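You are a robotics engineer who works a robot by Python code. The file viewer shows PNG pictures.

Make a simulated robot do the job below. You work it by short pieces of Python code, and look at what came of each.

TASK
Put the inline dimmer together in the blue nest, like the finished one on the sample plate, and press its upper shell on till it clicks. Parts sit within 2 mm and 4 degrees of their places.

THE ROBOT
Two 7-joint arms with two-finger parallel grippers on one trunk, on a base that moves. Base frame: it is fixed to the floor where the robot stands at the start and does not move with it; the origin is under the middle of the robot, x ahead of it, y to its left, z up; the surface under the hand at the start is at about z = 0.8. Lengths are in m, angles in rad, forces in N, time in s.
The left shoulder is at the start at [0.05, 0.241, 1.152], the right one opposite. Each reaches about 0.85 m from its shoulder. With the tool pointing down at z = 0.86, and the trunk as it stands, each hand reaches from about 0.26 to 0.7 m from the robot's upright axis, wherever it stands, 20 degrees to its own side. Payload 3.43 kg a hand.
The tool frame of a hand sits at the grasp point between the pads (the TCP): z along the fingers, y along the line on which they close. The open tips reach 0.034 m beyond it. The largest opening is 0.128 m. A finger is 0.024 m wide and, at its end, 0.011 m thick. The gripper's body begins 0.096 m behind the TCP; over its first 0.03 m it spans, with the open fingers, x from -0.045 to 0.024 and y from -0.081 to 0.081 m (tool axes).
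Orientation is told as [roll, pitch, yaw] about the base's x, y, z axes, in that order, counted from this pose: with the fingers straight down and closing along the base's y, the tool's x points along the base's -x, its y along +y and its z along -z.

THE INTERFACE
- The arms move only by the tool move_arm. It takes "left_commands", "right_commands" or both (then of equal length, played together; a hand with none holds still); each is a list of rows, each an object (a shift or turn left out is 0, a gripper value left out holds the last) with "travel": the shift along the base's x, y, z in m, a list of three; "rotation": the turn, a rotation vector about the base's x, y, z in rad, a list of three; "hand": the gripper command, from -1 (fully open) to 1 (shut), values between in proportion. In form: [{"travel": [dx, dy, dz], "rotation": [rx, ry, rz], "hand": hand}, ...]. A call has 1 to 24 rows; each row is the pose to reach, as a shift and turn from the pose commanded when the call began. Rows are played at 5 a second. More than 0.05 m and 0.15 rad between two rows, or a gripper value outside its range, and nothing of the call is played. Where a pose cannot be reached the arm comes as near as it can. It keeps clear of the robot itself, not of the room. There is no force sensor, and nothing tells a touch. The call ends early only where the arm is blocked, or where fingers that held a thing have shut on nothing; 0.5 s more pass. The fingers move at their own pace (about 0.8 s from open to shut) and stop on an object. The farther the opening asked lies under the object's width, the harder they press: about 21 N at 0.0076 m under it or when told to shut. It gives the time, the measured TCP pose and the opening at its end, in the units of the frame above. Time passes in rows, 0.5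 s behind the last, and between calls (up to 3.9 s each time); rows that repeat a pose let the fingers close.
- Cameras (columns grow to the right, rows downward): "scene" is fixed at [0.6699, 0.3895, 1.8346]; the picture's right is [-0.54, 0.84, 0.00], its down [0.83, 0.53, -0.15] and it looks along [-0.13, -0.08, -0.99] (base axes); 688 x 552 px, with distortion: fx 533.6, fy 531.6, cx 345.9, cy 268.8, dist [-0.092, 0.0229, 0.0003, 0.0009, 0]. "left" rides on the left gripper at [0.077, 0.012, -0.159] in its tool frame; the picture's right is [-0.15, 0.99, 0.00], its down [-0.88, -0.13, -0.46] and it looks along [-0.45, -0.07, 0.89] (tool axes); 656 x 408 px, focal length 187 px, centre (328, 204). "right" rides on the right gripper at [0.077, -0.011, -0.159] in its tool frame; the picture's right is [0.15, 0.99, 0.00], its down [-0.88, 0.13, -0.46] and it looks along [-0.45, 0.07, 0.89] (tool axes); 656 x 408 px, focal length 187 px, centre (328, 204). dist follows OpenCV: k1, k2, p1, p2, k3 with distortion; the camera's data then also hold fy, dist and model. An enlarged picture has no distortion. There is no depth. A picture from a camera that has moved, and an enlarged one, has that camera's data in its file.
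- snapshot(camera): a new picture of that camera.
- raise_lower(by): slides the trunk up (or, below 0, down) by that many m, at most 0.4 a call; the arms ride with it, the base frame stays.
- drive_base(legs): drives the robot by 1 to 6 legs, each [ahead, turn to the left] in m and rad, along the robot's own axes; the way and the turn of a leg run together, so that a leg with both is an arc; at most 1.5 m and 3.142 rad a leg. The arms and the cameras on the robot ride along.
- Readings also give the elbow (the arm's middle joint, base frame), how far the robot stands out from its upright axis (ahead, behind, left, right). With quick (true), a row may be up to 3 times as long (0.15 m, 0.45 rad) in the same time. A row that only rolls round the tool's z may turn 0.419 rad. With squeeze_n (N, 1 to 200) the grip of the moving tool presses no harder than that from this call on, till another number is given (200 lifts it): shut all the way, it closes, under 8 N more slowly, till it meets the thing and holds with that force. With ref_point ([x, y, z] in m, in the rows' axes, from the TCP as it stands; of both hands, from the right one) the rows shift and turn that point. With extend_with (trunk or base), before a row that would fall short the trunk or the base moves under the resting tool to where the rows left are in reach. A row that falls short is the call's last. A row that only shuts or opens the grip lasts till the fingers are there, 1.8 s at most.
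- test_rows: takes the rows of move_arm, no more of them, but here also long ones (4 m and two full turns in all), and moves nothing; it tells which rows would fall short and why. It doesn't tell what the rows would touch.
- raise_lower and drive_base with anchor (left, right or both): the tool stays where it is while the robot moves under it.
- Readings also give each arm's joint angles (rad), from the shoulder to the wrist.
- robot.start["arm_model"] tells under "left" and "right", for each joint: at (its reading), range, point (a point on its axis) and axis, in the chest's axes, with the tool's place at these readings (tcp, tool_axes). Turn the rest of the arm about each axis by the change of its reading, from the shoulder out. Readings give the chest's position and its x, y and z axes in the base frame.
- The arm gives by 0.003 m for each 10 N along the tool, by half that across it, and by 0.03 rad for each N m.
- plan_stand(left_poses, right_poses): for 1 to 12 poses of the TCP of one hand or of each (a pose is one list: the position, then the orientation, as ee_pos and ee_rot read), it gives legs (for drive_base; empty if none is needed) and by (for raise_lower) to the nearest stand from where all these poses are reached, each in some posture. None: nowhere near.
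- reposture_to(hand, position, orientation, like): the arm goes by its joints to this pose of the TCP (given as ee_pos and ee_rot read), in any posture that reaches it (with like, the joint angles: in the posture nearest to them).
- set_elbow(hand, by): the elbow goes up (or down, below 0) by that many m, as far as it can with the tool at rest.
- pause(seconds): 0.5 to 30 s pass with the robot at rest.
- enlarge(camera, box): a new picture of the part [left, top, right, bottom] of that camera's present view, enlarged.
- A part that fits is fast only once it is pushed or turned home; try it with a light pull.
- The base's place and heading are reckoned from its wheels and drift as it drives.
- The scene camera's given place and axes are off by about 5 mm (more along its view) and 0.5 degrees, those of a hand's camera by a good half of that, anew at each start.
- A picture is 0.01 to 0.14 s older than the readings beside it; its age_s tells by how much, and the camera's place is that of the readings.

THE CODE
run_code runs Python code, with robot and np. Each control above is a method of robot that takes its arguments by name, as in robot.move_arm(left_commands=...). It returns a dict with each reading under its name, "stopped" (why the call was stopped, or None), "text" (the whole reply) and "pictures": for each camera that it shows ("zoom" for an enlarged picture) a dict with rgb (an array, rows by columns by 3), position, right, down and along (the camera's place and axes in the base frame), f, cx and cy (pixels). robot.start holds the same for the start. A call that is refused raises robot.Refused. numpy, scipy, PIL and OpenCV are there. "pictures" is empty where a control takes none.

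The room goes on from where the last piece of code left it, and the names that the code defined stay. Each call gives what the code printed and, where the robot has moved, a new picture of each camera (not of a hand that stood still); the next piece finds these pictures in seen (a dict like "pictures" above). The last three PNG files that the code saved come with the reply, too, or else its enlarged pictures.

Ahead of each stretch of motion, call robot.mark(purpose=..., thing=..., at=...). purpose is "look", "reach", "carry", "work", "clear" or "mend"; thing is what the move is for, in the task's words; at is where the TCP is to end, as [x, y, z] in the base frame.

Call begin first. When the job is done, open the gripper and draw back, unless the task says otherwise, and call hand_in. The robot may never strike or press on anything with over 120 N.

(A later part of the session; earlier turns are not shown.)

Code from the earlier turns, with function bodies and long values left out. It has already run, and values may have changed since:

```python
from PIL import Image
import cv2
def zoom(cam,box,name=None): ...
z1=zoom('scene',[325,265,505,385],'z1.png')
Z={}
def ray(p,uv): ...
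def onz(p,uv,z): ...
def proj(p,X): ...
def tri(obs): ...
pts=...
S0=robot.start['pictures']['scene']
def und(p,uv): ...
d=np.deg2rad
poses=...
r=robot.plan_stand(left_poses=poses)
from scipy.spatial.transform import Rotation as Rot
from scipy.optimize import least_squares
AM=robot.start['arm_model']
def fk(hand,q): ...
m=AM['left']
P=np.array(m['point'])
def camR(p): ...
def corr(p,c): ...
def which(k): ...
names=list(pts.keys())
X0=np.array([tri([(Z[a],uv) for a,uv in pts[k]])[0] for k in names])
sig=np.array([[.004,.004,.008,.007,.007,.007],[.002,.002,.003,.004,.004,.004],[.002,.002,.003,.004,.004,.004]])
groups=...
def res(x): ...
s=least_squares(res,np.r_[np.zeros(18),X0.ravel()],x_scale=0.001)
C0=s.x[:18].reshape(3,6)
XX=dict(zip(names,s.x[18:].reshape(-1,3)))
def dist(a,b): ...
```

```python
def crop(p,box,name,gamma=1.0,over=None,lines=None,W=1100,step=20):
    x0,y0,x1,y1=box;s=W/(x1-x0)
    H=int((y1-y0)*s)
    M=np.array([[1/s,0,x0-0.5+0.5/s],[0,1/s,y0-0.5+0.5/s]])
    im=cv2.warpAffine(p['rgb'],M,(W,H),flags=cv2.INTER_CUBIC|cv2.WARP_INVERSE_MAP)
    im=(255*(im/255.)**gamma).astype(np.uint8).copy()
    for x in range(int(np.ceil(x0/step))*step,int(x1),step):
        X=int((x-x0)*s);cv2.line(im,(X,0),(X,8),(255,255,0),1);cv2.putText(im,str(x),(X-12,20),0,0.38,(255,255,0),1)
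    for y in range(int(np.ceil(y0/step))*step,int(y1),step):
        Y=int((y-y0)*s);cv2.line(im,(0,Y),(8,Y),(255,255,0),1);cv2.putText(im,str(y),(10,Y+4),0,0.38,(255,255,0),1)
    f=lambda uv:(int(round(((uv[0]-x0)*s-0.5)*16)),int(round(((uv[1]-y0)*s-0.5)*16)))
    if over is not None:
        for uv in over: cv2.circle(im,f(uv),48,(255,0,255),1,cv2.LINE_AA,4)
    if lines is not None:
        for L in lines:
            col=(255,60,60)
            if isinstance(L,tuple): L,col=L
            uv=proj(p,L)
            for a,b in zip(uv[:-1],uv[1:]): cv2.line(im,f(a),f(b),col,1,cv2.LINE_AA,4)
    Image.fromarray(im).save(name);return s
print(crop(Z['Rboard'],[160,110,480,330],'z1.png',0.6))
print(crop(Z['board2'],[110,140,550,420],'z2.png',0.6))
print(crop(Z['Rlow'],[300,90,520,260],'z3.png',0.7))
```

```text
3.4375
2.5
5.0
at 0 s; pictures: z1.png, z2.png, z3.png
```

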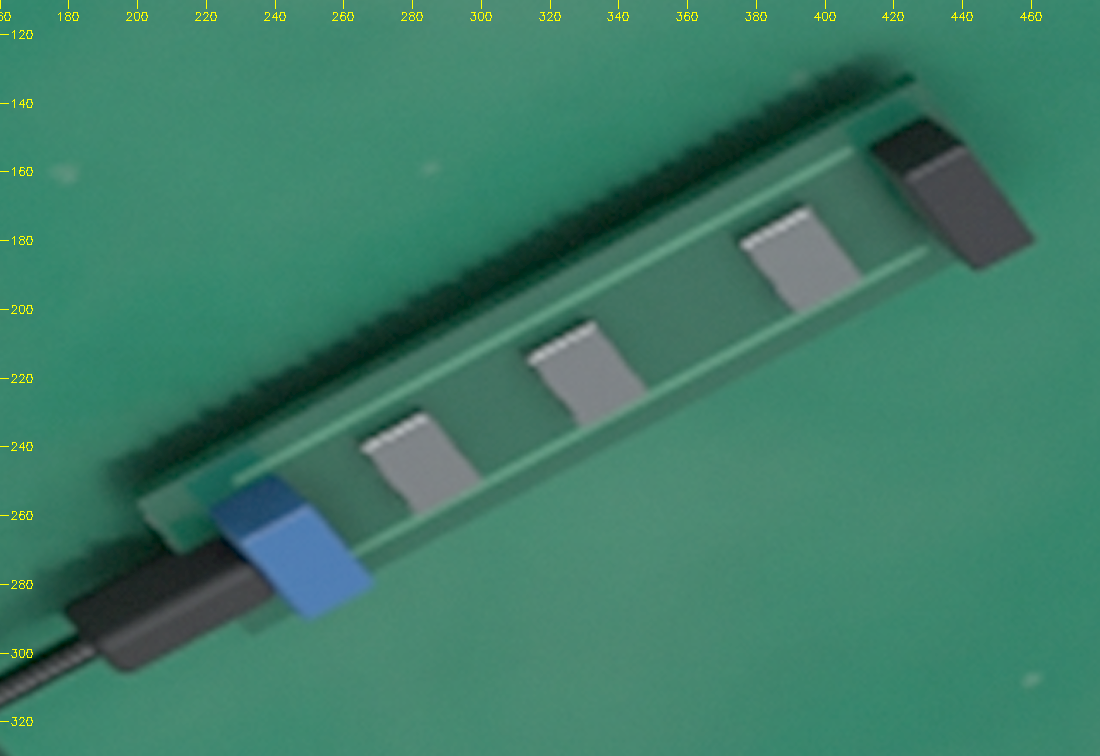

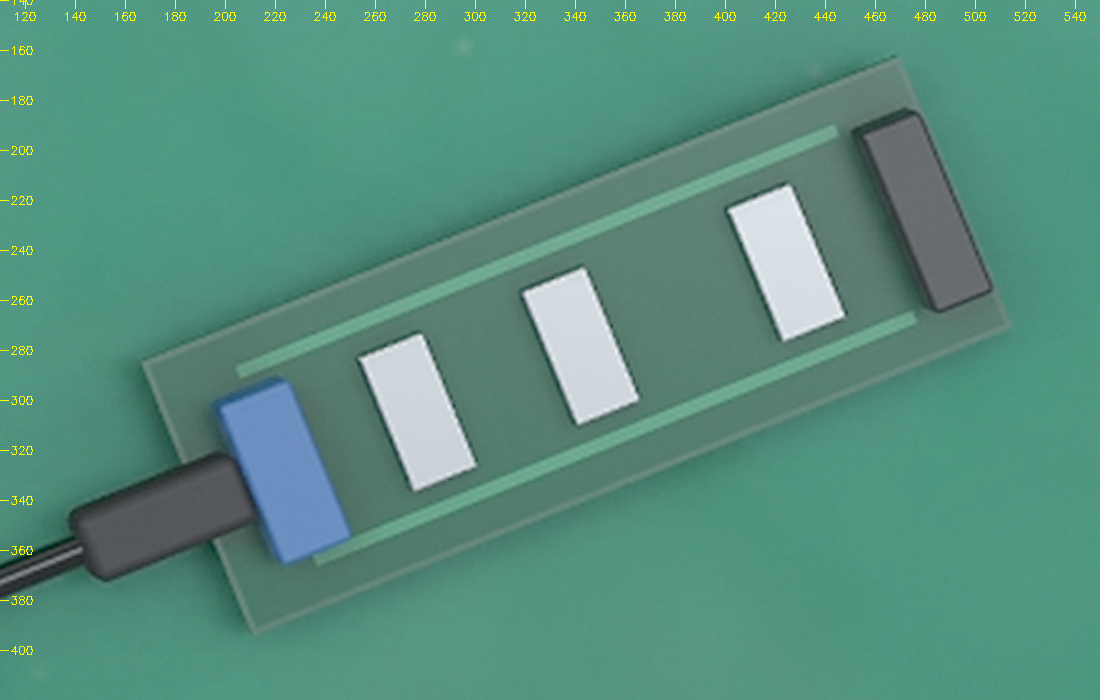

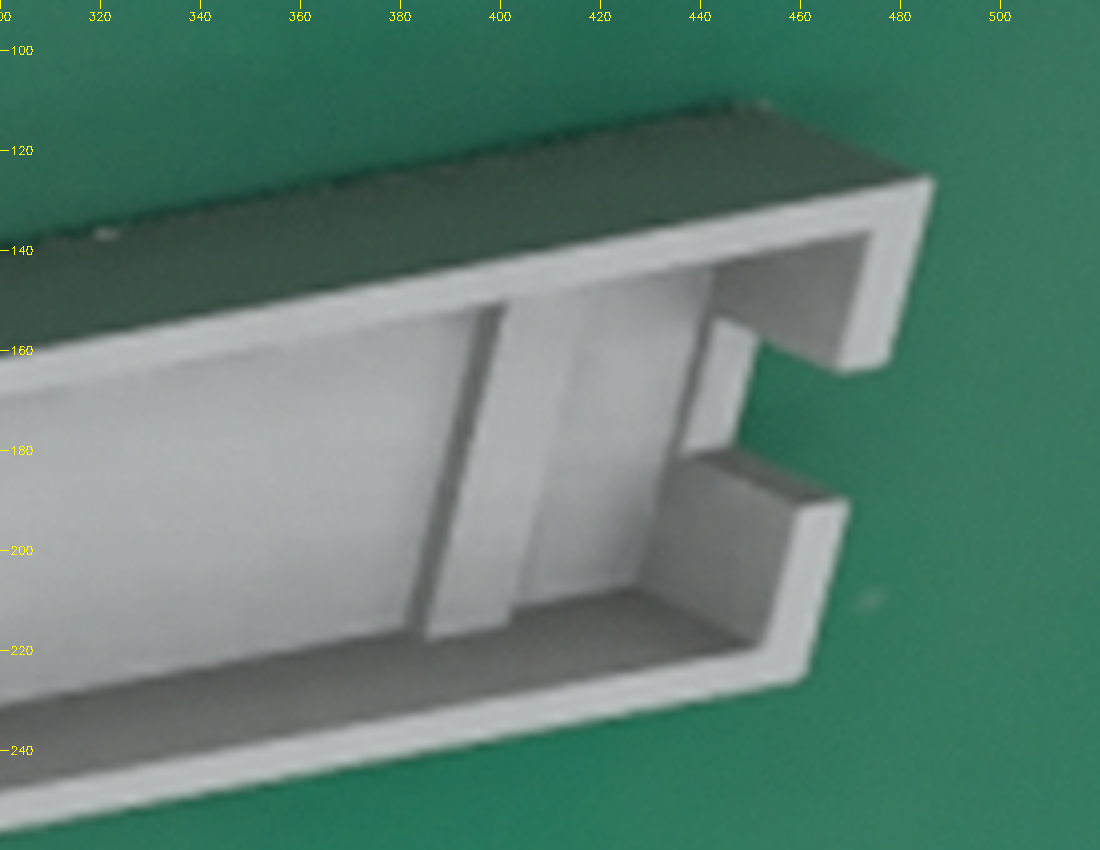

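```python
ZC={k:corr(p,C0[which(k)]) for k,p in Z.items()}
a=lambda x,y:(160+x/3.4375,110+y/3.4375)
b=lambda x,y:(110+x/2.5,140+y/2.5)
c=lambda x,y:(300+x/5,90+y/5)
B={}
for k,ua,ub in [('A',(138,503),(143,362)),('B',(917,80),(899,56)),('D',(250,635),(254,633)),
 ('blueA',(243,541),(219,405)),('blueB',(307,505),(288,379)),('blueC',(373,583),(351,539)),('blueD',(309,620),(283,566)),
 ('blkA',(905,177),(860,134)),('blkB',(966,145),(918,110)),('blkC',(1036,240),(993,291)),('blkD',(976,272),(935,313)),
 ('srD',(125,675),(103,582)),('srA',(93,640),(72,522)),
 ('sw1A',(365,453),(359,358)),('sw1C',(482,483),(477,465)),('sw3A',(745,250),(727,209)),('sw3C',(863,277),(845,316))]:
    B[k],e=tri([(ZC['Rboard'],a(*ua)),(ZC['board2'],b(*ub))]);print(k,B[k],e)
B['C']=onz(ZC['board2'],b(1011,327),B['B'][2])
cb=np.mean([B[k] for k in 'ABCD'],0);ub_=B['B']-B['A']+B['C']-B['D'];ub_[2]=0;ub_/=np.linalg.norm(ub_);nb=np.array([ub_[1],-ub_[0],0])
print(cb,np.rad2deg(np.arctan2(ub_[1],ub_[0])))
for k in B: print(k,np.round(1000*np.array([(B[k]-cb)@ub_,(B[k]-cb)@nb,B[k][2]-0.795]),1))
def zat(p,uv,xy):
    o,d=ray(p,uv);t=((np.array(xy[:2])-o[:2])@d[:2])/(d[:2]@d[:2]);X=o+t*d;return round(X[2],4),round(1000*np.linalg.norm(X[:2]-xy[:2]),2)
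print('blue base',zat(ZC['Rboard'],a(210,511),B['blueA']),'blk base',zat(ZC['Rboard'],a(868,148),B['blkA']),'sr base',zat(ZC['Rboard'],a(64,607),B['srA']))
p=ZC['Rlow'];zt=0.8056
X=onz(p,c(762,648),zt);print('floor',zat(p,c(636,587),X))
X=onz(p,c(796,508),zt);print('notch',zat(p,c(682,456),X))
X=onz(p,c(936,177),zt);print('outer bottom',zat(p,c(765,102),X))
cl=np.array([0.4329,0.5307,zt]);al=d(111.43);ul=np.array([np.cos(al),np.sin(al),0]);nl=np.array([ul[1],-ul[0],0])
for k,uv in [('in C',(762,648)),('in B',(872,233)),('n1',(796,508)),('n2',(838,372)),('oB',(936,177)),('oC',(805,680))]:
    X=onz(p,c(*uv),zt);print(k,1000*(X-cl)@ul,1000*(X-cl)@nl)
X,e=tri([(p,c(426,640)),(ZC['Llow'],(416,207))]);print('rib',1000*(X-cl)@ul,1000*(X-cl)@nl,X[2],e)
print(crop(Z['Rnest'],[90,140,470,350],'z1.png',0.6))
print(crop(Z['nest'],[50,90,300,380],'z2.png',0.6,W=900))
print(crop(Z['Rtray'],[120,160,450,310],'z3.png',0.6))
```

```text
A [0.6609 0.6165 0.7998] [np.float64(0.1), np.float64(0.1)]
B [0.6041 0.6578 0.7995] [np.float64(0.1), np.float64(0.1)]
D [0.675  0.6359 0.7996] [np.float64(0.1), np.float64(0.1)]
blueA [0.6604 0.6229 0.804 ] [np.float64(0.0), np.float64(0.0)]
blueB [0.6555 0.6267 0.8038] [np.float64(0.1), np.float64(0.1)]
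blueC [0.6639 0.638  0.8036] [np.float64(0.0), np.float64(0.0)]
blueD [0.6688 0.6343 0.8039] [np.float64(0.1), np.float64(0.1)]
blkA [0.6117 0.6573 0.8037] [np.float64(0.0), np.float64(0.0)]
blkB [0.6073 0.6604 0.8038] [np.float64(0.0), np.float64(0.0)]
blkC [0.6168 0.6733 0.8036] [np.float64(0.1), np.float64(0.1)]
blkD [0.621  0.6701 0.8037] [np.float64(0.0), np.float64(0.0)]
srD [0.6783 0.6222 0.8033] [np.float64(0.0), np.float64(0.0)]
srA [0.6753 0.6178 0.8025] [np.float64(0.2), np.float64(0.2)]
sw1A [0.6507 0.6314 0.8015] [np.float64(0.1), np.float64(0.1)]
sw1C [0.6529 0.6444 0.8012] [np.float64(0.1), np.float64(0.1)]
sw3A [0.6232 0.6514 0.8015] [np.float64(0.1), np.float64(0.1)]
sw3C [0.6252 0.6646 0.8008] [np.float64(0.0), np.float64(0.0)]
[0.6396 0.6469 0.7996] 143.94338061901965
A [-35.1 -12.    4.8]
B [ 35.1 -12.    4.5]
D [-35.1  12.    4.6]
blueA [-31.   -7.2   9. ]
blueB [-24.8  -7.    8.8]
blueC [-24.8   7.1   8.6]
blueD [-31.    7.    8.9]
blkA [28.7 -8.   8.7]
blkB [34.  -8.1  8.8]
blkC [34.   8.   8.6]
blkD [28.7  7.8  8.7]
srD [-45.8   2.8   8.3]
srA [-46.   -2.5   7.5]
sw1A [-18.1  -6.    6.5]
sw1C [-12.2   5.8   6.2]
sw3A [16.  -6.   6.5]
sw3C [22.   5.9  5.8]
C [35.1 12.   4.5]
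blue base (np.float64(0.8003), np.float64(0.1)) blk base (np.float64(0.8), np.float64(0.04)) sr base (np.float64(0.7987), np.float64(0.36))
floor (np.float64(0.7981), np.float64(0.04))
notch (np.float64(0.7989), np.float64(0.09))
outer bottom (np.float64(0.7957), np.float64(0.05))
in C 35.48130003775168 12.615683814209246
in B 35.51750936140237 -12.282337998723083
n1 35.33297210187041 4.04922074294611
n2 35.65147972648449 -4.03719347535975
oB 38.01768446587407 -14.972869065303211
oC 38.16640336083236 15.210796736472407
rib 24.319268718760085 12.780614883528584 0.7988901577112717 [np.float64(0.1), np.float64(0.1)]
2.8947368421052633
3.6
3.3333333333333335
at 0 s; pictures: z1.png, z2.png, z3.png
```

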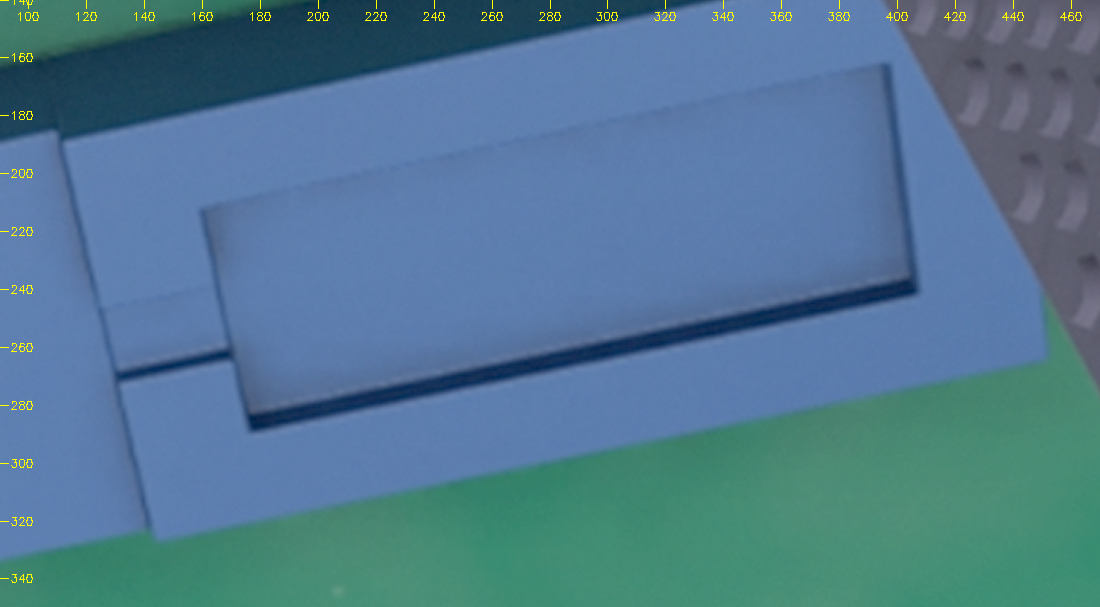

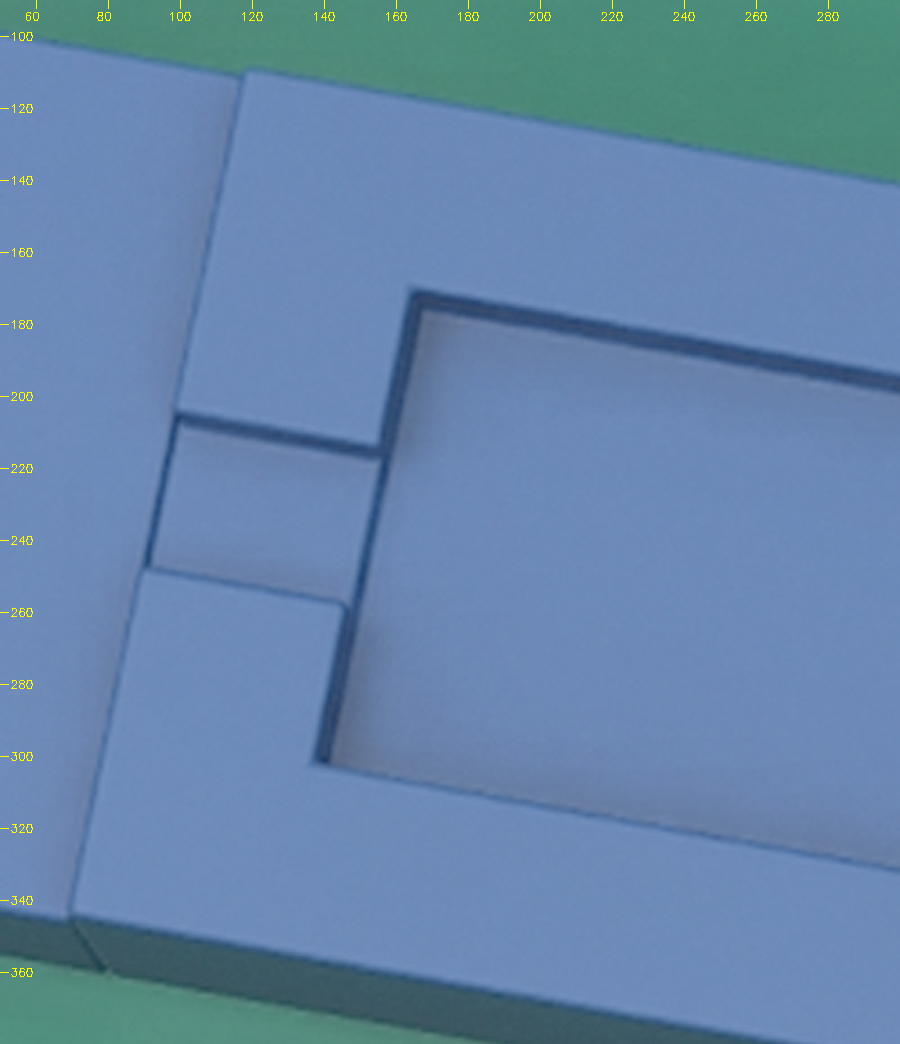

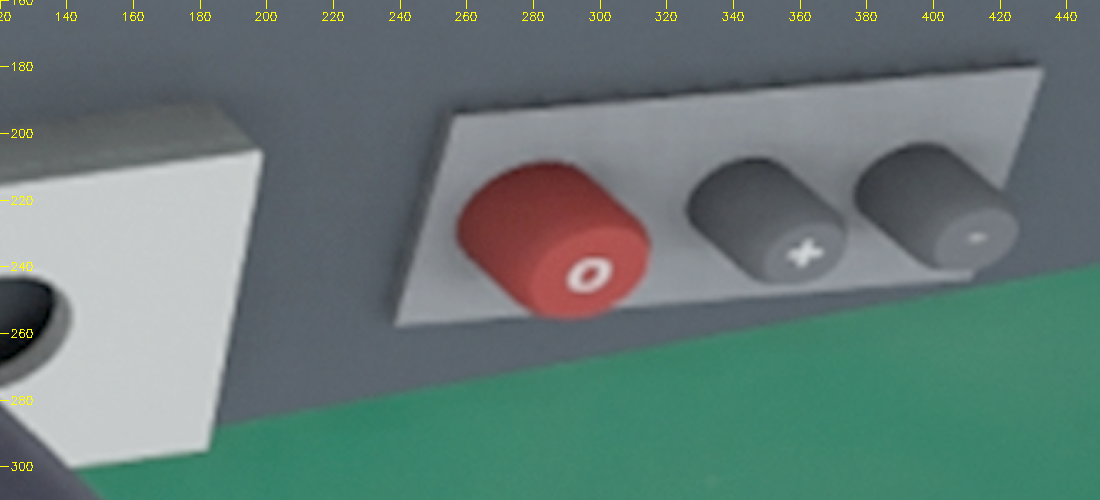

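```python
a=lambda x,y:(90+x/2.8947,140+y/2.8947)
b=lambda x,y:(50+x/3.6,90+y/3.6)
c=lambda x,y:(120+x/3.3333,160+y/3.3333)
p=ZC['Rnest'];zt=0.8148
X=onz(p,a(919,294),zt);print('pocket floor',zat(p,a(909,277),X))
X=onz(p,a(118,382),zt);print('slot floor',zat(p,a(117,371),X))
X=onz(p,a(62,142),zt);print('shelf',zat(p,a(58,129),X))
p=ZC['nest']
X=onz(p,b(409,288),zt);print('pocket floor',zat(p,b(422,311),X))
p=ZC['Rtray']
X=onz(p,c(263,151),0.815);print('up bottom',zat(p,c(210,102),X))
X=onz(p,c(453,116),0.8087);print('key bottom',zat(p,c(445,109),X))
Z['cab']=zoom('scene',[366,405,456,477],'z1.png');ZC['cab']=corr(Z['cab'],C0[0])
Z['scab']=zoom('scene',[143,300,243,380],'z2.png');ZC['scab']=corr(Z['scab'],C0[0])
Z['Lcab']=zoom('left',[365,200,425,240],'z3.png');ZC['Lcab']=corr(Z['Lcab'],C0[1])
```

```text
pocket floor (np.float64(0.811), np.float64(0.15))
slot floor (np.float64(0.8125), np.float64(0.13))
shelf (np.float64(0.8118), np.float64(0.17))
pocket floor (np.float64(0.8083), np.float64(0.07))
up bottom (np.float64(0.8074), np.float64(0.13))
key bottom (np.float64(0.8076), np.float64(0.02))
at 0 s; pictures: z1.png, z2.png, z3.png
```

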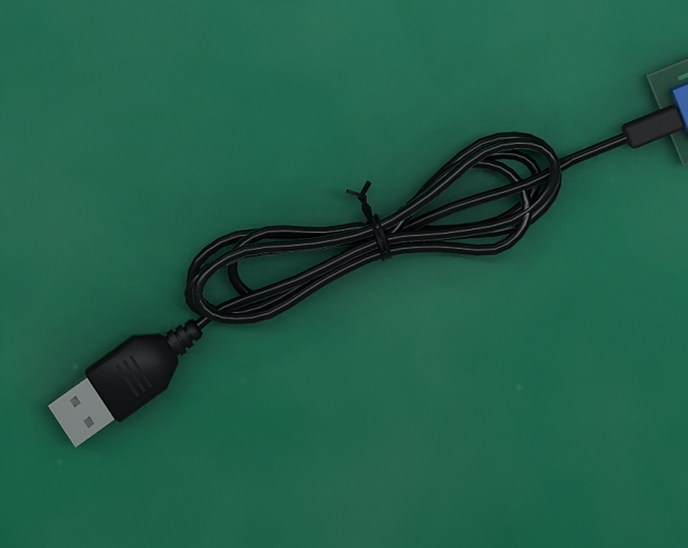

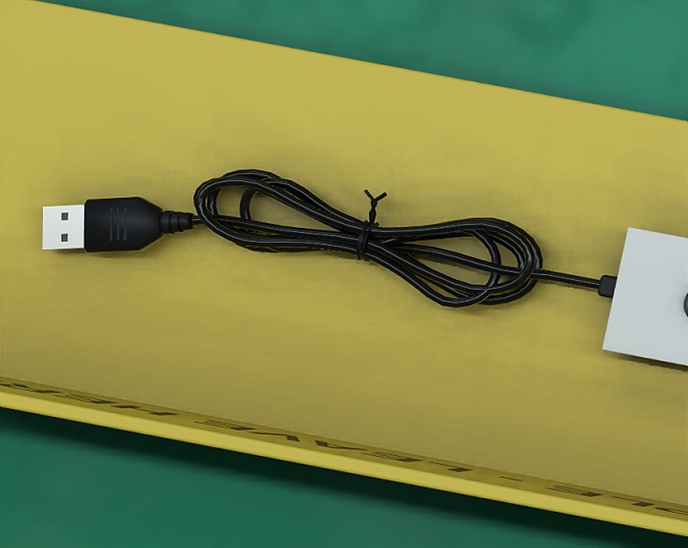

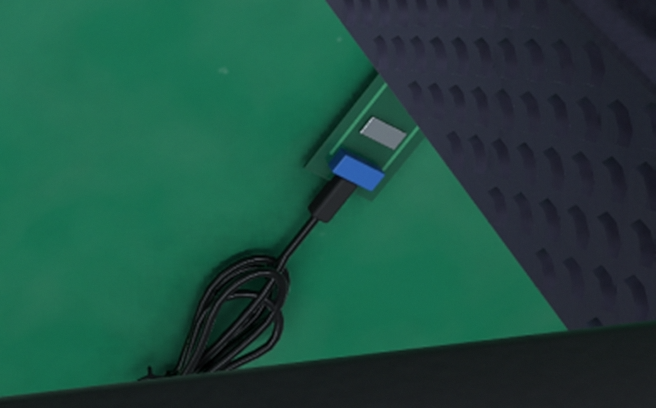

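```python
R0=np.diag([-1.,1,-1])
def toolR(rpy): return Rot.from_euler('xyz',rpy).as_matrix()@R0
def ik(hand,pos,rpy,stand,q0,zc=1.1512):
    Rb=Rot.from_euler('z',stand[2]).as_matrix();p=Rb.T@(np.array(pos)-[stand[0],stand[1],zc]);Rt=Rb.T@toolR(rpy)
    rg=np.array(AM[hand]['range'])
    def f(q):
        t,R,_=fk(hand,q);return np.r_[(t-p)*100,Rot.from_matrix(Rt.T@R).as_rotvec()*20,(q-q0)*0.05]
    s=least_squares(f,np.clip(q0,rg[:,0]+.01,rg[:,1]-.01),bounds=(rg[:,0],rg[:,1]));return s.x,np.linalg.norm(s.fun[:3])/100,Rb@fk(hand,s.x)[2][3]+[stand[0],stand[1],zc]
print('tie',onz(ZC['cab'],(381,239),0.803))
stand=[0.083,0.101,d(-25)]
seq=[([0.668,0.333,1.109],-25),([0.433,0.531,0.83],111),([0.534,0.194,0.85],-68),([0.727,0.583,0.83],-36),([0.575,0.094,0.85],-68),([0.555,0.52,0.845],104),([0.534,0.194,0.86],-68),([0.581,0.43,0.845],-72),([0.534,0.194,0.86],-68)]
q=np.array(AM['left']['at'])
for (pa,ya),(pb,yb) in zip(seq[:-1],seq[1:]):
    for t in np.linspace(0,1,9)[1:]:
        q,e,el=ik('left',np.array(pa)*(1-t)+np.array(pb)*t,[0,0,d(ya*(1-t)+yb*t)],stand,q)
    print(pb,yb,np.round(q,2),round(e,4),el)
print(ik('right',[0.3915,-0.035,0.875],[0,0,d(-40)],stand,np.array(AM['right']['at'])))
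Z['LfL']=zoom('left',[215,160,325,228],'z1.png');Z['LfR']=zoom('left',[345,145,455,213],'z2.png')
print(Z['LfL']['f'],Z['LfR']['f'])
```

```text
tie [0.7319 0.58   0.803 ]
[0.433, 0.531, 0.83] 111 [ 0.26  2.28 -1.35  2.17  1.92 -0.45  2.15] 0.0 [0.296  0.5412 1.3334]
[0.534, 0.194, 0.85] -68 [-0.88  2.33  0.46  2.14  1.71 -0.87  0.26] 0.0 [0.4862 0.4204 1.278 ]
[0.727, 0.583, 0.83] -36 [-1.15  1.99  0.24  0.79  2.44 -1.11 -0.89] 0.0 [0.4647 0.499  1.1868]
[0.575, 0.094, 0.85] -68 [-1.12  2.57  0.74  1.82  1.86 -0.95  0.24] 0.0 [0.5205 0.3368 1.2548]
[0.555, 0.52, 0.845] 104 [-0.    2.14 -0.88  1.85  2.14 -0.69  1.98] 0.0 [0.3558 0.5369 1.3056]
[0.534, 0.194, 0.86] -68 [-0.81  2.37  0.4   2.15  1.78 -0.83  0.23] 0.0 [0.4806 0.4131 1.295 ]
[0.581, 0.43, 0.845] -72 [-0.1   2.01 -0.52  1.93  1.85 -0.87 -0.66] 0.0 [0.3775 0.5445 1.2706]
[0.534, 0.194, 0.86] -68 [-0.77  2.45  0.33  2.15  1.84 -0.75  0.21] 0.0 [0.4778 0.3964 1.3112]
(array([ 1.5723,  0.2233, -1.7031,  1.9245, -1.6153,  1.4465, -1.176 ]), np.float64(9.67347797185977e-07), array([ 0.2835, -0.3131,  1.149 ]))
1114.1 1114.1
at 0 s; pictures: z1.png, z2.png
```

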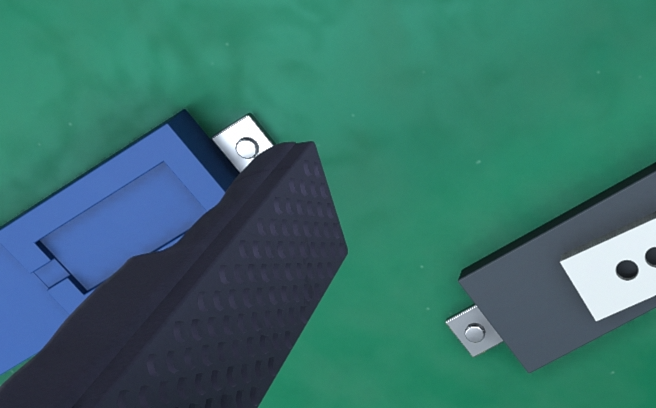

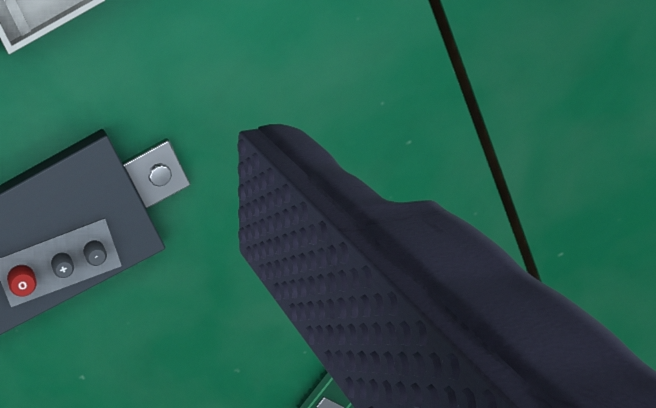

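```python
st=robot.start
Rt=toolR(st['left_ee_rot']);pt=np.array(st['left_ee_pos'])
print(Rt.T@(Z['LfL']['position']-pt),Rt.T@camR(Z['LfL']))
for k,uv in [('LfL',(314,142)),('LfL',(348,251)),('LfR',(240,131)),('LfR',(240,250))]:
    o,dd=ray(Z[k],uv);o=Rt.T@(o-pt);dd=Rt.T@dd;print(o+dd*(0.034-o[2])/dd[2])
poses=[list(p)+[0,0,d(y)] for p,y in seq[1:]]+[[0.732,0.58,0.83,0,0,d(-36)],[0.732,0.58,0.9,0,0,d(-36)]]
r=robot.plan_stand(left_poses=poses);print(r['text'])
for stand in ([0.083,0.101,d(-25)],[0.075,0.12,d(-27)],[0.11,0.07,d(-20)]):
    sh=np.array(stand[:2])+Rot.from_euler('z',stand[2]).as_matrix()[:2,:2]@[0.05,0.241]
    th=np.array(stand[:2])+Rot.from_euler('z',stand[2]).as_matrix()[:2,:2]@[0.125,0.2]
    print(sh,np.linalg.norm(sh-[0.732,0.58]),np.linalg.norm(sh-[0.433,0.531]),np.linalg.norm(sh-[0.534,0.194]),0.395-th@[0.927,0.375])
```

```text
[ 0.0773  0.0102 -0.1587] [[-0.1473 -0.8802 -0.4511]
 [ 0.9891 -0.1313 -0.0666]
 [-0.0006 -0.456   0.89  ]]
[ 0.0143 -0.066   0.034 ]
[-0.0084 -0.0661  0.034 ]
[0.0143 0.0618 0.034 ]
[-0.0084  0.0616  0.034 ]
legs: [[0.0, 0.464], [0.1677, 0.0], [0.0, -0.988]]
by: 0.0
[0.2302 0.2983] 0.5754979675915902 0.3087001133976067 0.32123373546907247 0.04864930644174903
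[0.229 0.312] 0.5699591917771633 0.2992958684070506 0.3270779102166608 0.047515095719124545
[0.2394 0.2794] 0.5770830955811518 0.3174850062573948 0.30670761556505793 0.04003783065330152
at 0 s; pictures: scene
```

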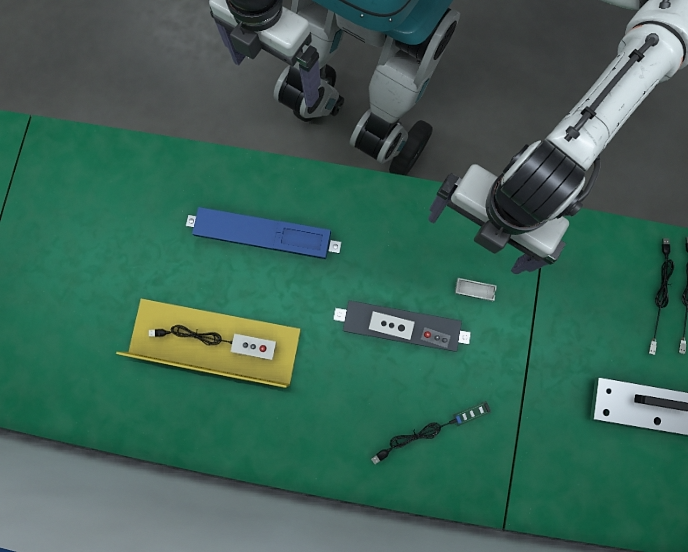

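```python
LOG=[]
def show(r):
    global last
    last=r;LOG.append({k:v for k,v in r.items() if k!='pictures'})
    print('stopped',r['stopped'],'t',r['time_s'])
    for h in ['left','right']: print(h,r[h+'_ee_pos'],r[h+'_ee_rot'],r[h+'_grip_width'],r[h+'_joint angles'])
    print('base',r['robot x, y, heading'],'chest',r['chest position'])
robot.mark(purpose='reach',thing='lower shell',at=[0.68,0.327,1.109])
r=robot.drive_base(legs=[[0,0.785],[0.134,0],[0,-1.221]])
show(r);print(r['text'])
```

```text
stopped None t 6.5
left [0.6786, 0.3278, 1.1085] [0.001, -0.001, -0.43] 0.1281 [-0.367, 2.194, 0.431, 1.466, 2.145, -1.618, 0.159]
right [0.4529, -0.0073, 1.0815] [0.0, 0.001, -0.431] 0.1279 [1.906, 0.04, -1.405, 1.529, -1.239, 1.754, -1.595]
base [0.0983, 0.0914, -0.426] chest [0.0941, 0.0917, 1.1513]
time_s: 6.5
left_ee_pos: [0.6786, 0.3278, 1.1085]
left_ee_rot: [0.001, -0.001, -0.43]
left_grip_width: 0.1281
left_joint angles: [-0.367, 2.194, 0.431, 1.466, 2.145, -1.618, 0.159]
left_elbow: [0.4215, 0.4803, 1.3196]
right_ee_pos: [0.4529, -0.0073, 1.0815]
right_ee_rot: [0.0, 0.001, -0.431]
right_grip_width: 0.1279
right_joint angles: [1.906, 0.04, -1.405, 1.529, -1.239, 1.754, -1.595]
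right_elbow: [0.3117, -0.2625, 1.255]
trunk travel left (down, up): [-0.323, 0.078]
robot x, y, heading: [0.0983, 0.0914, -0.426]
stands out: [0.477, 0.28, 0.556, 0.297]
chest position: [0.0941, 0.0917, 1.1513]
chest axes: [[0.9089, -0.417, 0.0], [0.417, 0.9089, -0.0001], [0.0, 0.0001, 1.0]]
at 6 s; pictures: scene, right, left
```

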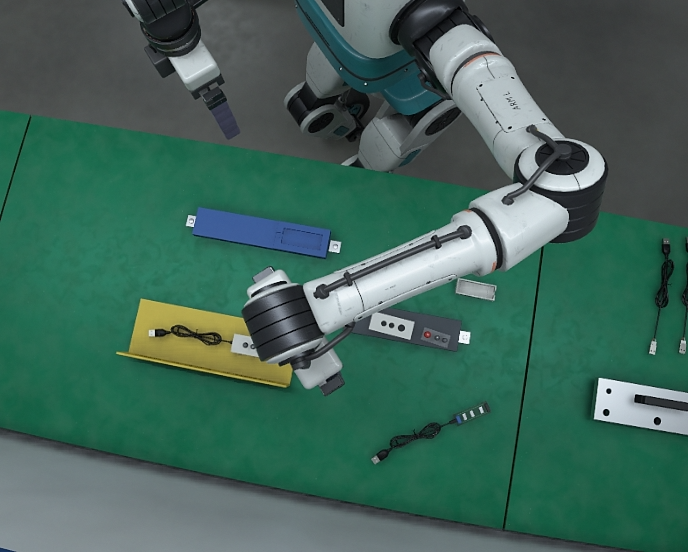

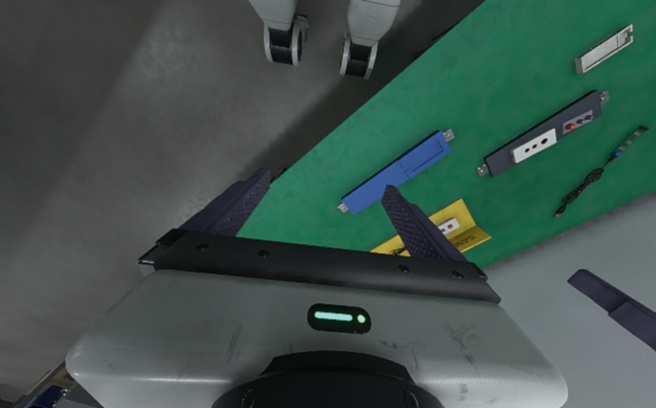

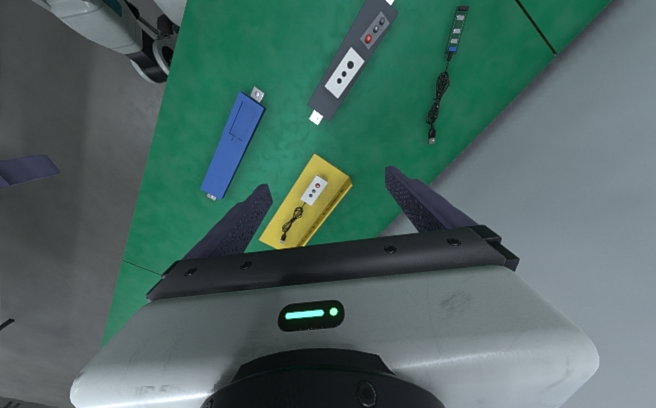

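```python
from scipy.ndimage import map_coordinates,gaussian_filter,gaussian_filter1d
# rectangles: x,y,z,yaw,L,W
def rect(o,du=0,dn=0,dz=0,L=None,W=None):
    u=np.array([np.cos(o[3]),np.sin(o[3]),0]);n=np.array([u[1],-u[0],0]);L=o[4] if L is None else L;W=o[5] if W is None else W
    c=np.array(o[:3])+u*du+n*dn+[0,0,dz]
    return np.array([c-u*L/2-n*W/2,c+u*L/2-n*W/2,c+u*L/2+n*W/2,c-u*L/2+n*W/2])
def cl_(R): return np.vstack([R,R[:1]])
def rectfrom(P):
    P=np.array(P);v=P[1]-P[0]+P[2]-P[3];w=P[3]-P[0]+P[2]-P[1]
    return np.r_[P.mean(0),np.arctan2(v[1],v[0]),np.linalg.norm(v)/2,np.linalg.norm(w)/2]
zc1=corr(z1,C0[0])
O={'low':rectfrom([XX['low '+c] for c in 'ABCD']),'key':rectfrom([XX['key '+c] for c in 'ABCD']),'up':rectfrom([XX['up '+c] for c in 'ABCD']),
 'pocket':rectfrom([XX['nest p'+c] for c in 'ABCD']),
 'nest':rectfrom([XX['nest oA'],XX['nest oA']+XX['nest oC']-XX['nest oD'],XX['nest oC'],XX['nest oD']]),
 'tray':rectfrom([onz(zc1,uv,0.8068) for uv in [(89,178),(520,256),(502,373),(69,293)]]),
 'board':rectfrom([B[c] for c in 'ABCD'])}
for z in [0.81,0.815,0.82]: print(rectfrom([onz(ZC['samp'],uv,z) for uv in [(166,153),(567,227),(533,404),(127,328)]]))
O['samp']=rectfrom([onz(ZC['samp'],uv,0.812) for uv in [(166,153),(567,227),(533,404),(127,328)]])
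O['sw1']=rectfrom(rect(O['board'],du=-0.015,dz=0.0015,L=.006,W=.012));O['sw3']=rectfrom(rect(O['board'],du=0.019,dz=0.0015,L=.006,W=.012))
for k in O: print(k,O[k])
def look(cam,P,margin=8,base=None):
    p=base if base is not None else robot.snapshot(camera=cam)['pictures'][cam]
    if cam=='scene':
        K=np.array([[p['f'],0,p['cx']],[0,p['fy'],p['cy']],[0,0,1]])
        uv=cv2.projectPoints((np.array(P)-p['position'])@camR(p),np.zeros(3),np.zeros(3),K,np.array(p['dist']))[0][:,0]
    else: uv=proj(p,P)
    H,W=p['rgb'].shape[:2];lo=uv.min(0)-margin;hi=uv.max(0)+margin;c=(lo+hi)/2
    s=min(max((hi-lo)[0]/W,(hi-lo)[1]/H,1/6.5),1);w,h=s*W,s*H
    x0=np.clip(c[0]-w/2,0,W-w);y0=np.clip(c[1]-h/2,0,H-h)
    return zoom(cam,[int(x0),int(y0),int(x0+w),int(y0+h)])
V={}
for cam in ['left','right']:
    for k in ['nest','tray','board','samp']+(['low'] if cam=='right' else []):
        V[(cam,1,k)]=look(cam,rect(O[k]),base=seen[cam])
def sheet(ims,name,cols=2):
    H=max(i.shape[0] for i in ims);W=max(i.shape[1] for i in ims);rows=-(-len(ims)//cols)
    S=np.zeros((rows*H,cols*W,3),np.uint8)
    for j,i in enumerate(ims): S[j//cols*H:j//cols*H+i.shape[0],j%cols*W:j%cols*W+i.shape[1]]=i
    Image.fromarray(S).save(name)
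def draw(p,Ls,gamma=1.0):
    im=(255*(p['rgb']/255.)**gamma).astype(np.uint8).copy()
    for L in Ls:
        col=(255,60,60)
        if isinstance(L,tuple): L,col=L
        if ((np.array(L)-p['position'])@p['along']).min()<0.02: continue
        uv=np.round((proj(p,L)-0.5)*16).astype(np.int32);cv2.polylines(im,[uv],False,col,1,cv2.LINE_AA,4)
    return im
allr=lambda:[cl_(rect(O[k])) for k in O]
sheet([draw(corr(V[k],C0[1]),allr()) for k in V if k[0]=='left'],'z1.png')
sheet([draw(corr(V[k],C0[2]),allr()) for k in V if k[0]=='right'],'z2.png')
for h in ['left','right']:
    Rt=toolR(last[h+'_ee_rot']);print(Rt.T@(seen[h]['position']-last[h+'_ee_pos']),seen[h]['position'],V[(h,1,'nest')]['position'],(Rt.T@camR(seen[h])).ravel())
print(robot.snapshot(camera='left')['text'])
```

```text
[0.7572 0.2307 0.81   1.9623 0.0812 0.0348]
[0.7568 0.2315 0.815  1.9623 0.0808 0.0347]
[0.7564 0.2322 0.82   1.9623 0.0804 0.0345]
low [0.4329 0.5307 0.8056 1.9449 0.0762 0.0298]
key [0.5549 0.5126 0.8087 1.8199 0.0522 0.0239]
up [0.5814 0.4295 0.815  1.8885 0.081  0.0347]
pocket [0.5336 0.1938 0.8148 1.9614 0.0775 0.0313]
nest [0.5336 0.1939 0.8148 1.9634 0.1037 0.0557]
tray [0.5697 0.4479 0.8068 1.9623 0.2204 0.0591]
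board [0.6396 0.6469 0.7996 2.5123 0.0702 0.024 ]
samp [0.7571 0.231  0.812  1.9623 0.081  0.0348]
sw1 [0.6517 0.6381 0.8011 2.5123 0.006  0.012 ]
sw3 [0.6242 0.6581 0.8011 2.5123 0.006  0.012 ]
[ 0.0785  0.0117 -0.1583] [0.6119 0.3711 1.2667] [0.6119 0.3711 1.2667] [-0.1457 -0.8818 -0.4486  0.9893 -0.1291 -0.0677  0.0018 -0.4537  0.8912]
[ 0.0769 -0.0117 -0.1586] [0.3783 0.0141 1.2402] [0.3783 0.0141 1.2402] [ 0.1476 -0.8803 -0.4508  0.989   0.1327  0.0647  0.0029 -0.4555  0.8903]
taken
at 6 s; pictures: z1.png, z2.png
```

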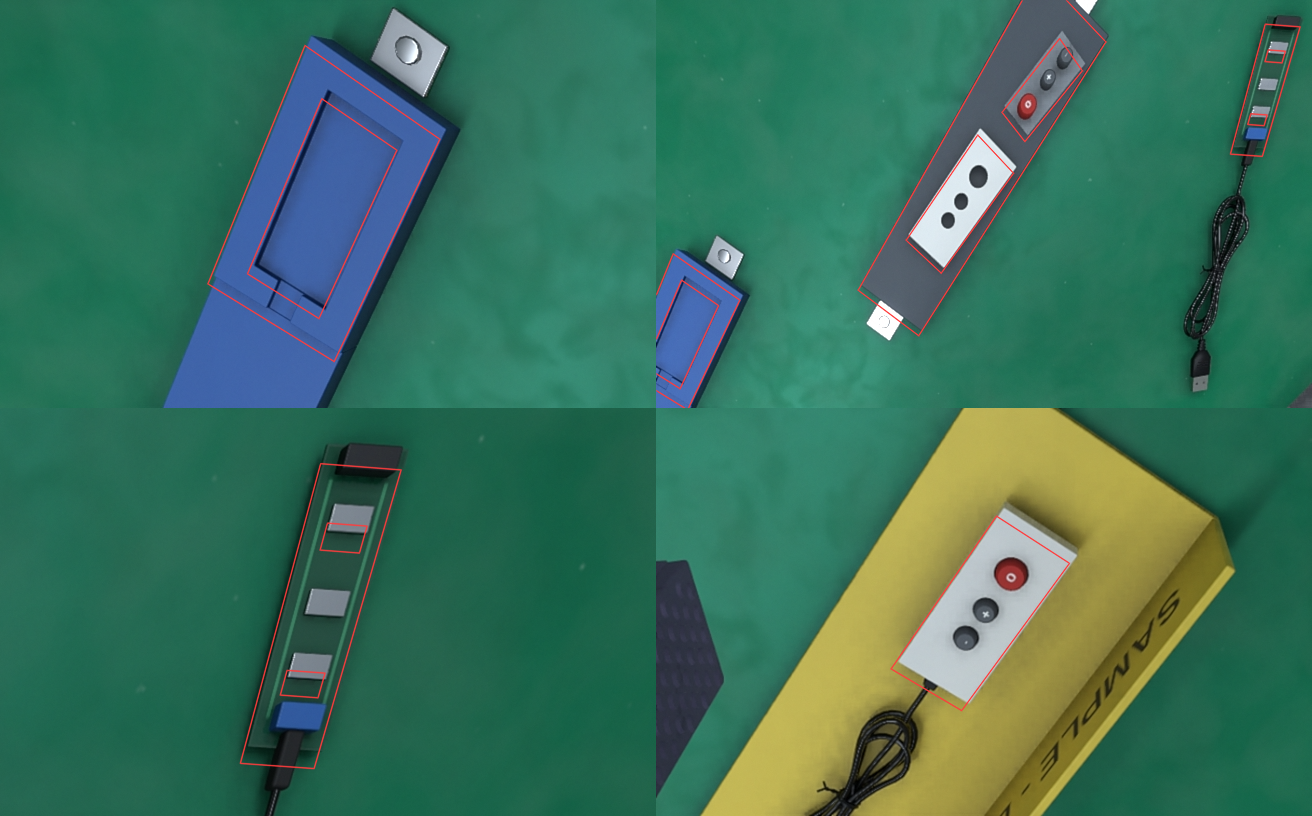

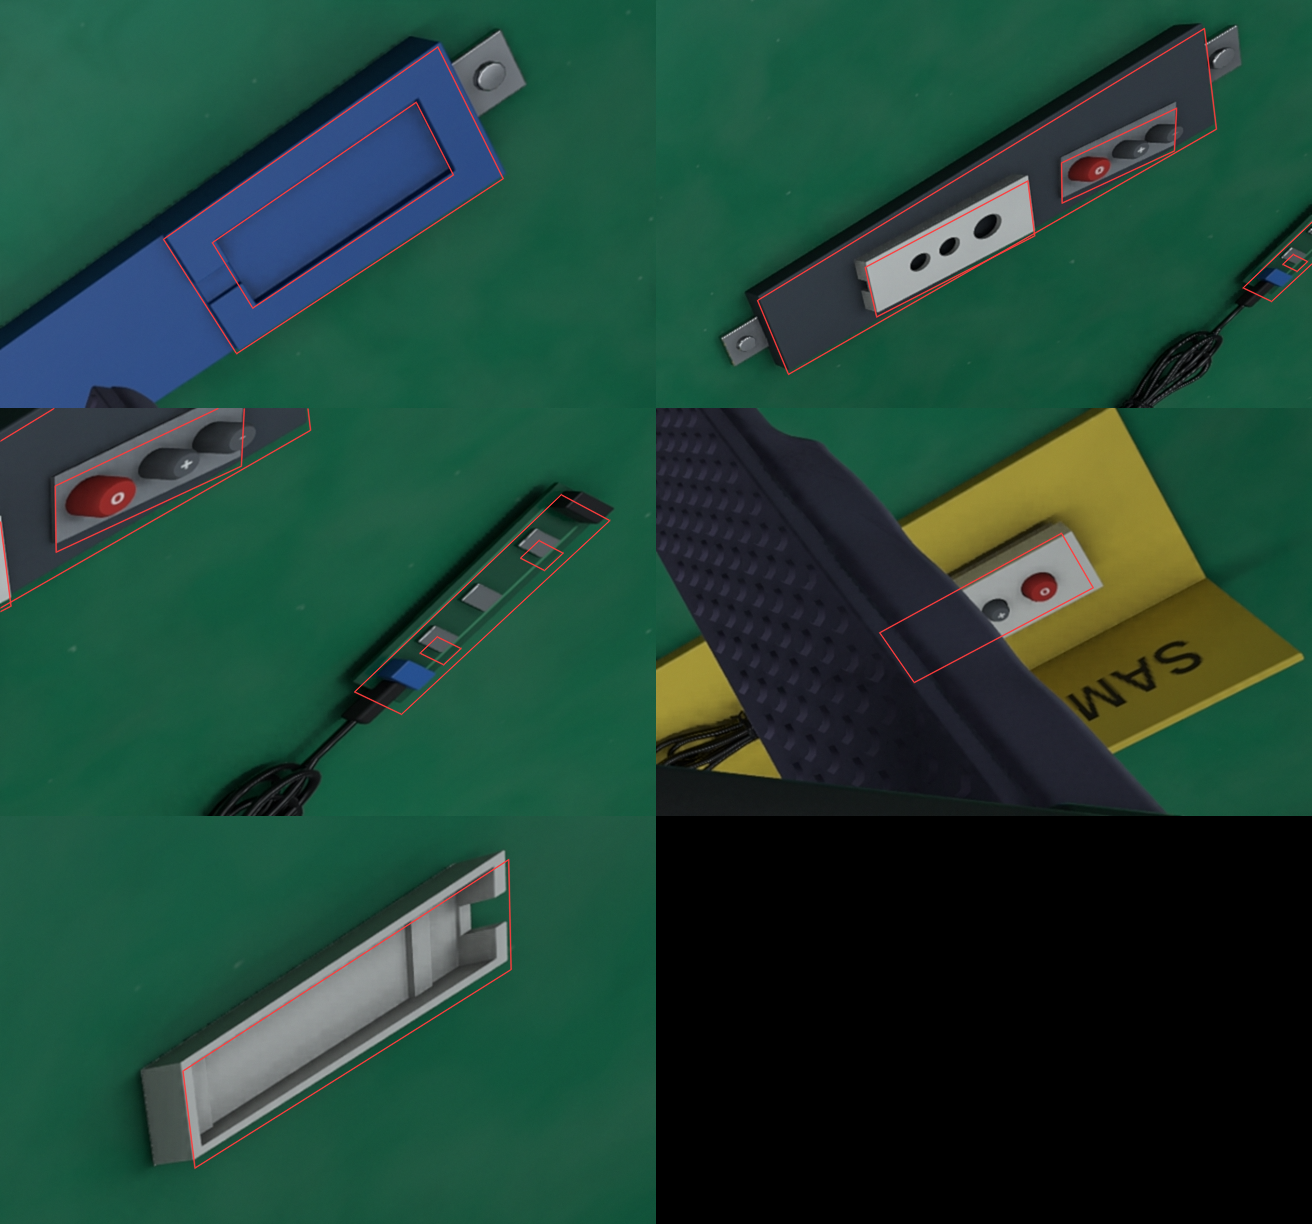

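```python
V[('left',1,'up')]=look('left',rect(O['up']),base=seen['left'])
V[('left',1,'key')]=look('left',rect(O['key']),base=seen['left'])
V[('right',1,'up')]=look('right',rect(O['up']),base=seen['right'])
V[('right',1,'key')]=look('right',rect(O['key']),base=seen['right'])
STOP={0:{k:v for k,v in robot.start.items() if k not in('pictures','arm_model')},1:LOG[-1]}
CMD={h:[np.array(last[h+'_ee_pos']),Rot.from_euler('z',last[h+'_ee_rot'][2])] for h in ['left','right']}
GW={'left':0.128,'right':0.128}
hv=lambda w:float(np.clip(1-2*w/0.128,-1,1))
def ease(n,a=0.25):
    t=(np.arange(n)+0.5)/n;v=np.minimum(1,np.minimum(t,1-t)/a) if a>0 else np.ones(n);s=np.cumsum(v);return s/s[-1]
def asR(y): return y if isinstance(y,Rot) else Rot.from_euler('z',y)
def line(h,pos,yaw=None,n=6,w=None,a=0.25,via=None,turn=None,sr=None):
    p0,Rc=CMD[h];pos=np.array(pos,float)
    rv=np.zeros(3) if yaw is None else (asR(yaw)*Rc.inv()).as_rotvec()
    if turn is not None: rv=np.array([0,0,turn])
    S=ease(n,a);sr=S if sr is None else sr
    P=[p0]+[np.array(v,float) for v in (via or [])]+[pos]
    def bez(t):
        Q=list(P)
        while len(Q)>1: Q=[x*(1-t)+y*t for x,y in zip(Q[:-1],Q[1:])]
        return Q[0]
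    rows=[]
    for s,s2 in zip(S,sr):
        row={'travel':(bez(s)-p0).tolist(),'rotation':(rv*s2).tolist()}
        if w is not None: row['hand']=hv(w)
        rows.append(row)
    return rows
def play(left=None,right=None,**kw):
    args={}
    if left: args['left_commands']=left
    if right: args['right_commands']=right
    r=robot.move_arm(**args,**kw)
    for h,rows in (('left',left),('right',right)):
        if rows:
            CMD[h]=[CMD[h][0]+np.array(rows[-1].get('travel',[0,0,0])),Rot.from_rotvec(rows[-1].get('rotation',[0,0,0]))*CMD[h][1]]
    show(r);k=max(STOP)+1;STOP[k]=LOG[-1];STOP[k]['cmd']={h:(CMD[h][0].copy(),CMD[h][1]) for h in CMD}
    print('stop',k,'cmd',CMD['left'][0],CMD['left'][1].as_euler('xyz'))
    extra=[l for l in r['text'].split('\n') if not any(l.startswith(s) for s in ['time_s','left_','right_','trunk','robot x','stands','chest'])]
    if extra: print(extra)
    return r
pl=[0.430,0.533,0.875]
Lr=line('left',pl,d(111.8),n=21,w=0.055,a=0.2,via=[[0.45,0.52,1.0]])
Rr=line('right',[0.3915,-0.035,0.878],d(-40),n=21)
print(robot.test_rows(left_commands=Lr,right_commands=Rr)['text'])
p0,Rc=CMD['left'];rows=[]
for p,y in [(pl,111.8),([0.43,0.533,0.83],111.8),([0.5,0.37,0.9],22),([0.534,0.194,0.845],-68),([0.73,0.583,0.89],-36),([0.73,0.583,0.828],-36),([0.577,0.089,0.845],-68),([0.56,0.3,0.9],18),([0.555,0.52,0.845],104),([0.55,0.37,0.9],18),([0.534,0.194,0.85],-68),([0.581,0.43,0.84],-72),([0.534,0.194,0.84],-68)]:
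    rows.append({'travel':(np.array(p)-p0).tolist(),'rotation':[0,0,d(y)+0.43]})
print(robot.test_rows(left_commands=rows)['text'])
```

```text
every row is in reach
every row is in reach
at 6 s; pictures: scene, 047_zoom.png, 048_zoom.png, 049_zoom.png
```

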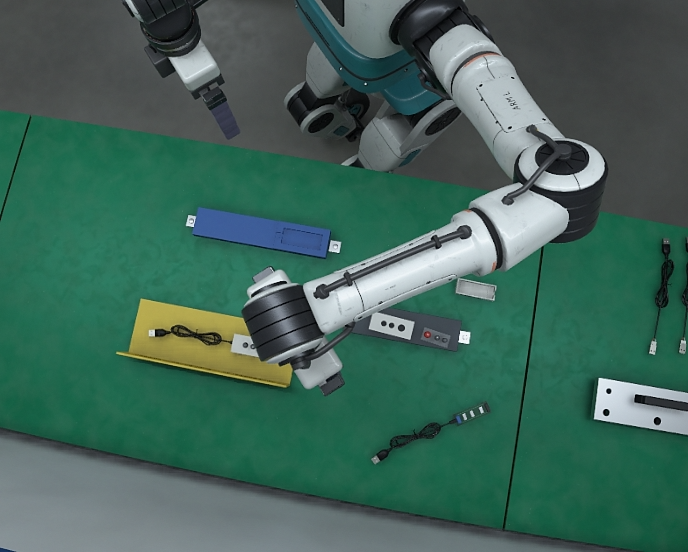

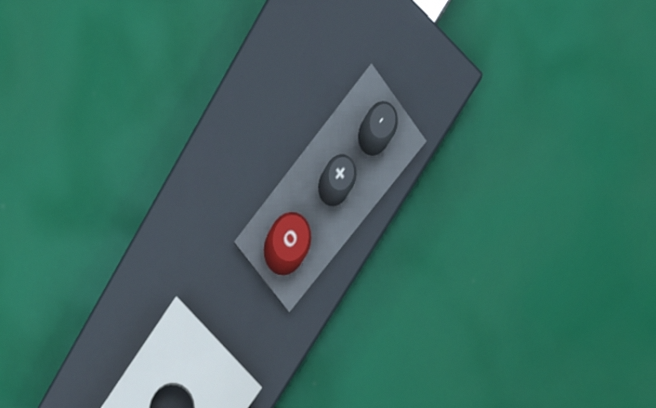

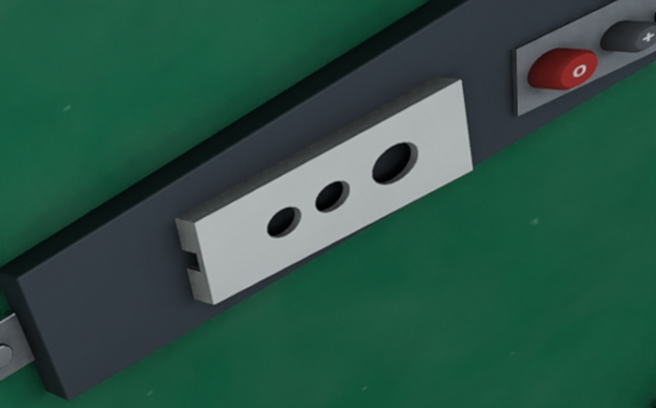

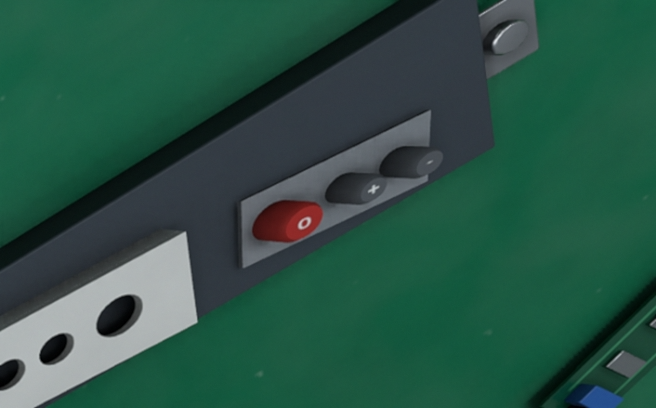

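```python
robot.mark(purpose='reach',thing='lower shell',at=pl)
r=play(Lr,Rr)
```

```text
stopped None t 11.0
left [0.4299, 0.533, 0.8766] [-0.002, 0.0, 1.949] 0.0549 [0.778, 2.393, -1.487, 2.206, 1.792, -0.86, 2.136]
right [0.3922, -0.0353, 0.878] [0.003, -0.002, -0.699] 0.1279 [1.6, 0.216, -1.717, 1.969, -1.6, 1.428, -1.121]
base [0.0983, 0.0913, -0.427] chest [0.0941, 0.0916, 1.151]
stop 2 cmd [0.43  0.533 0.875] [0.     0.     1.9513]
["left joints allow a turn about the tool's z of: [5.061, -1.571]", "right joints allow a turn about the tool's z of: [4.189, -1.745]"]
at 11 s; pictures: scene, right, left
```

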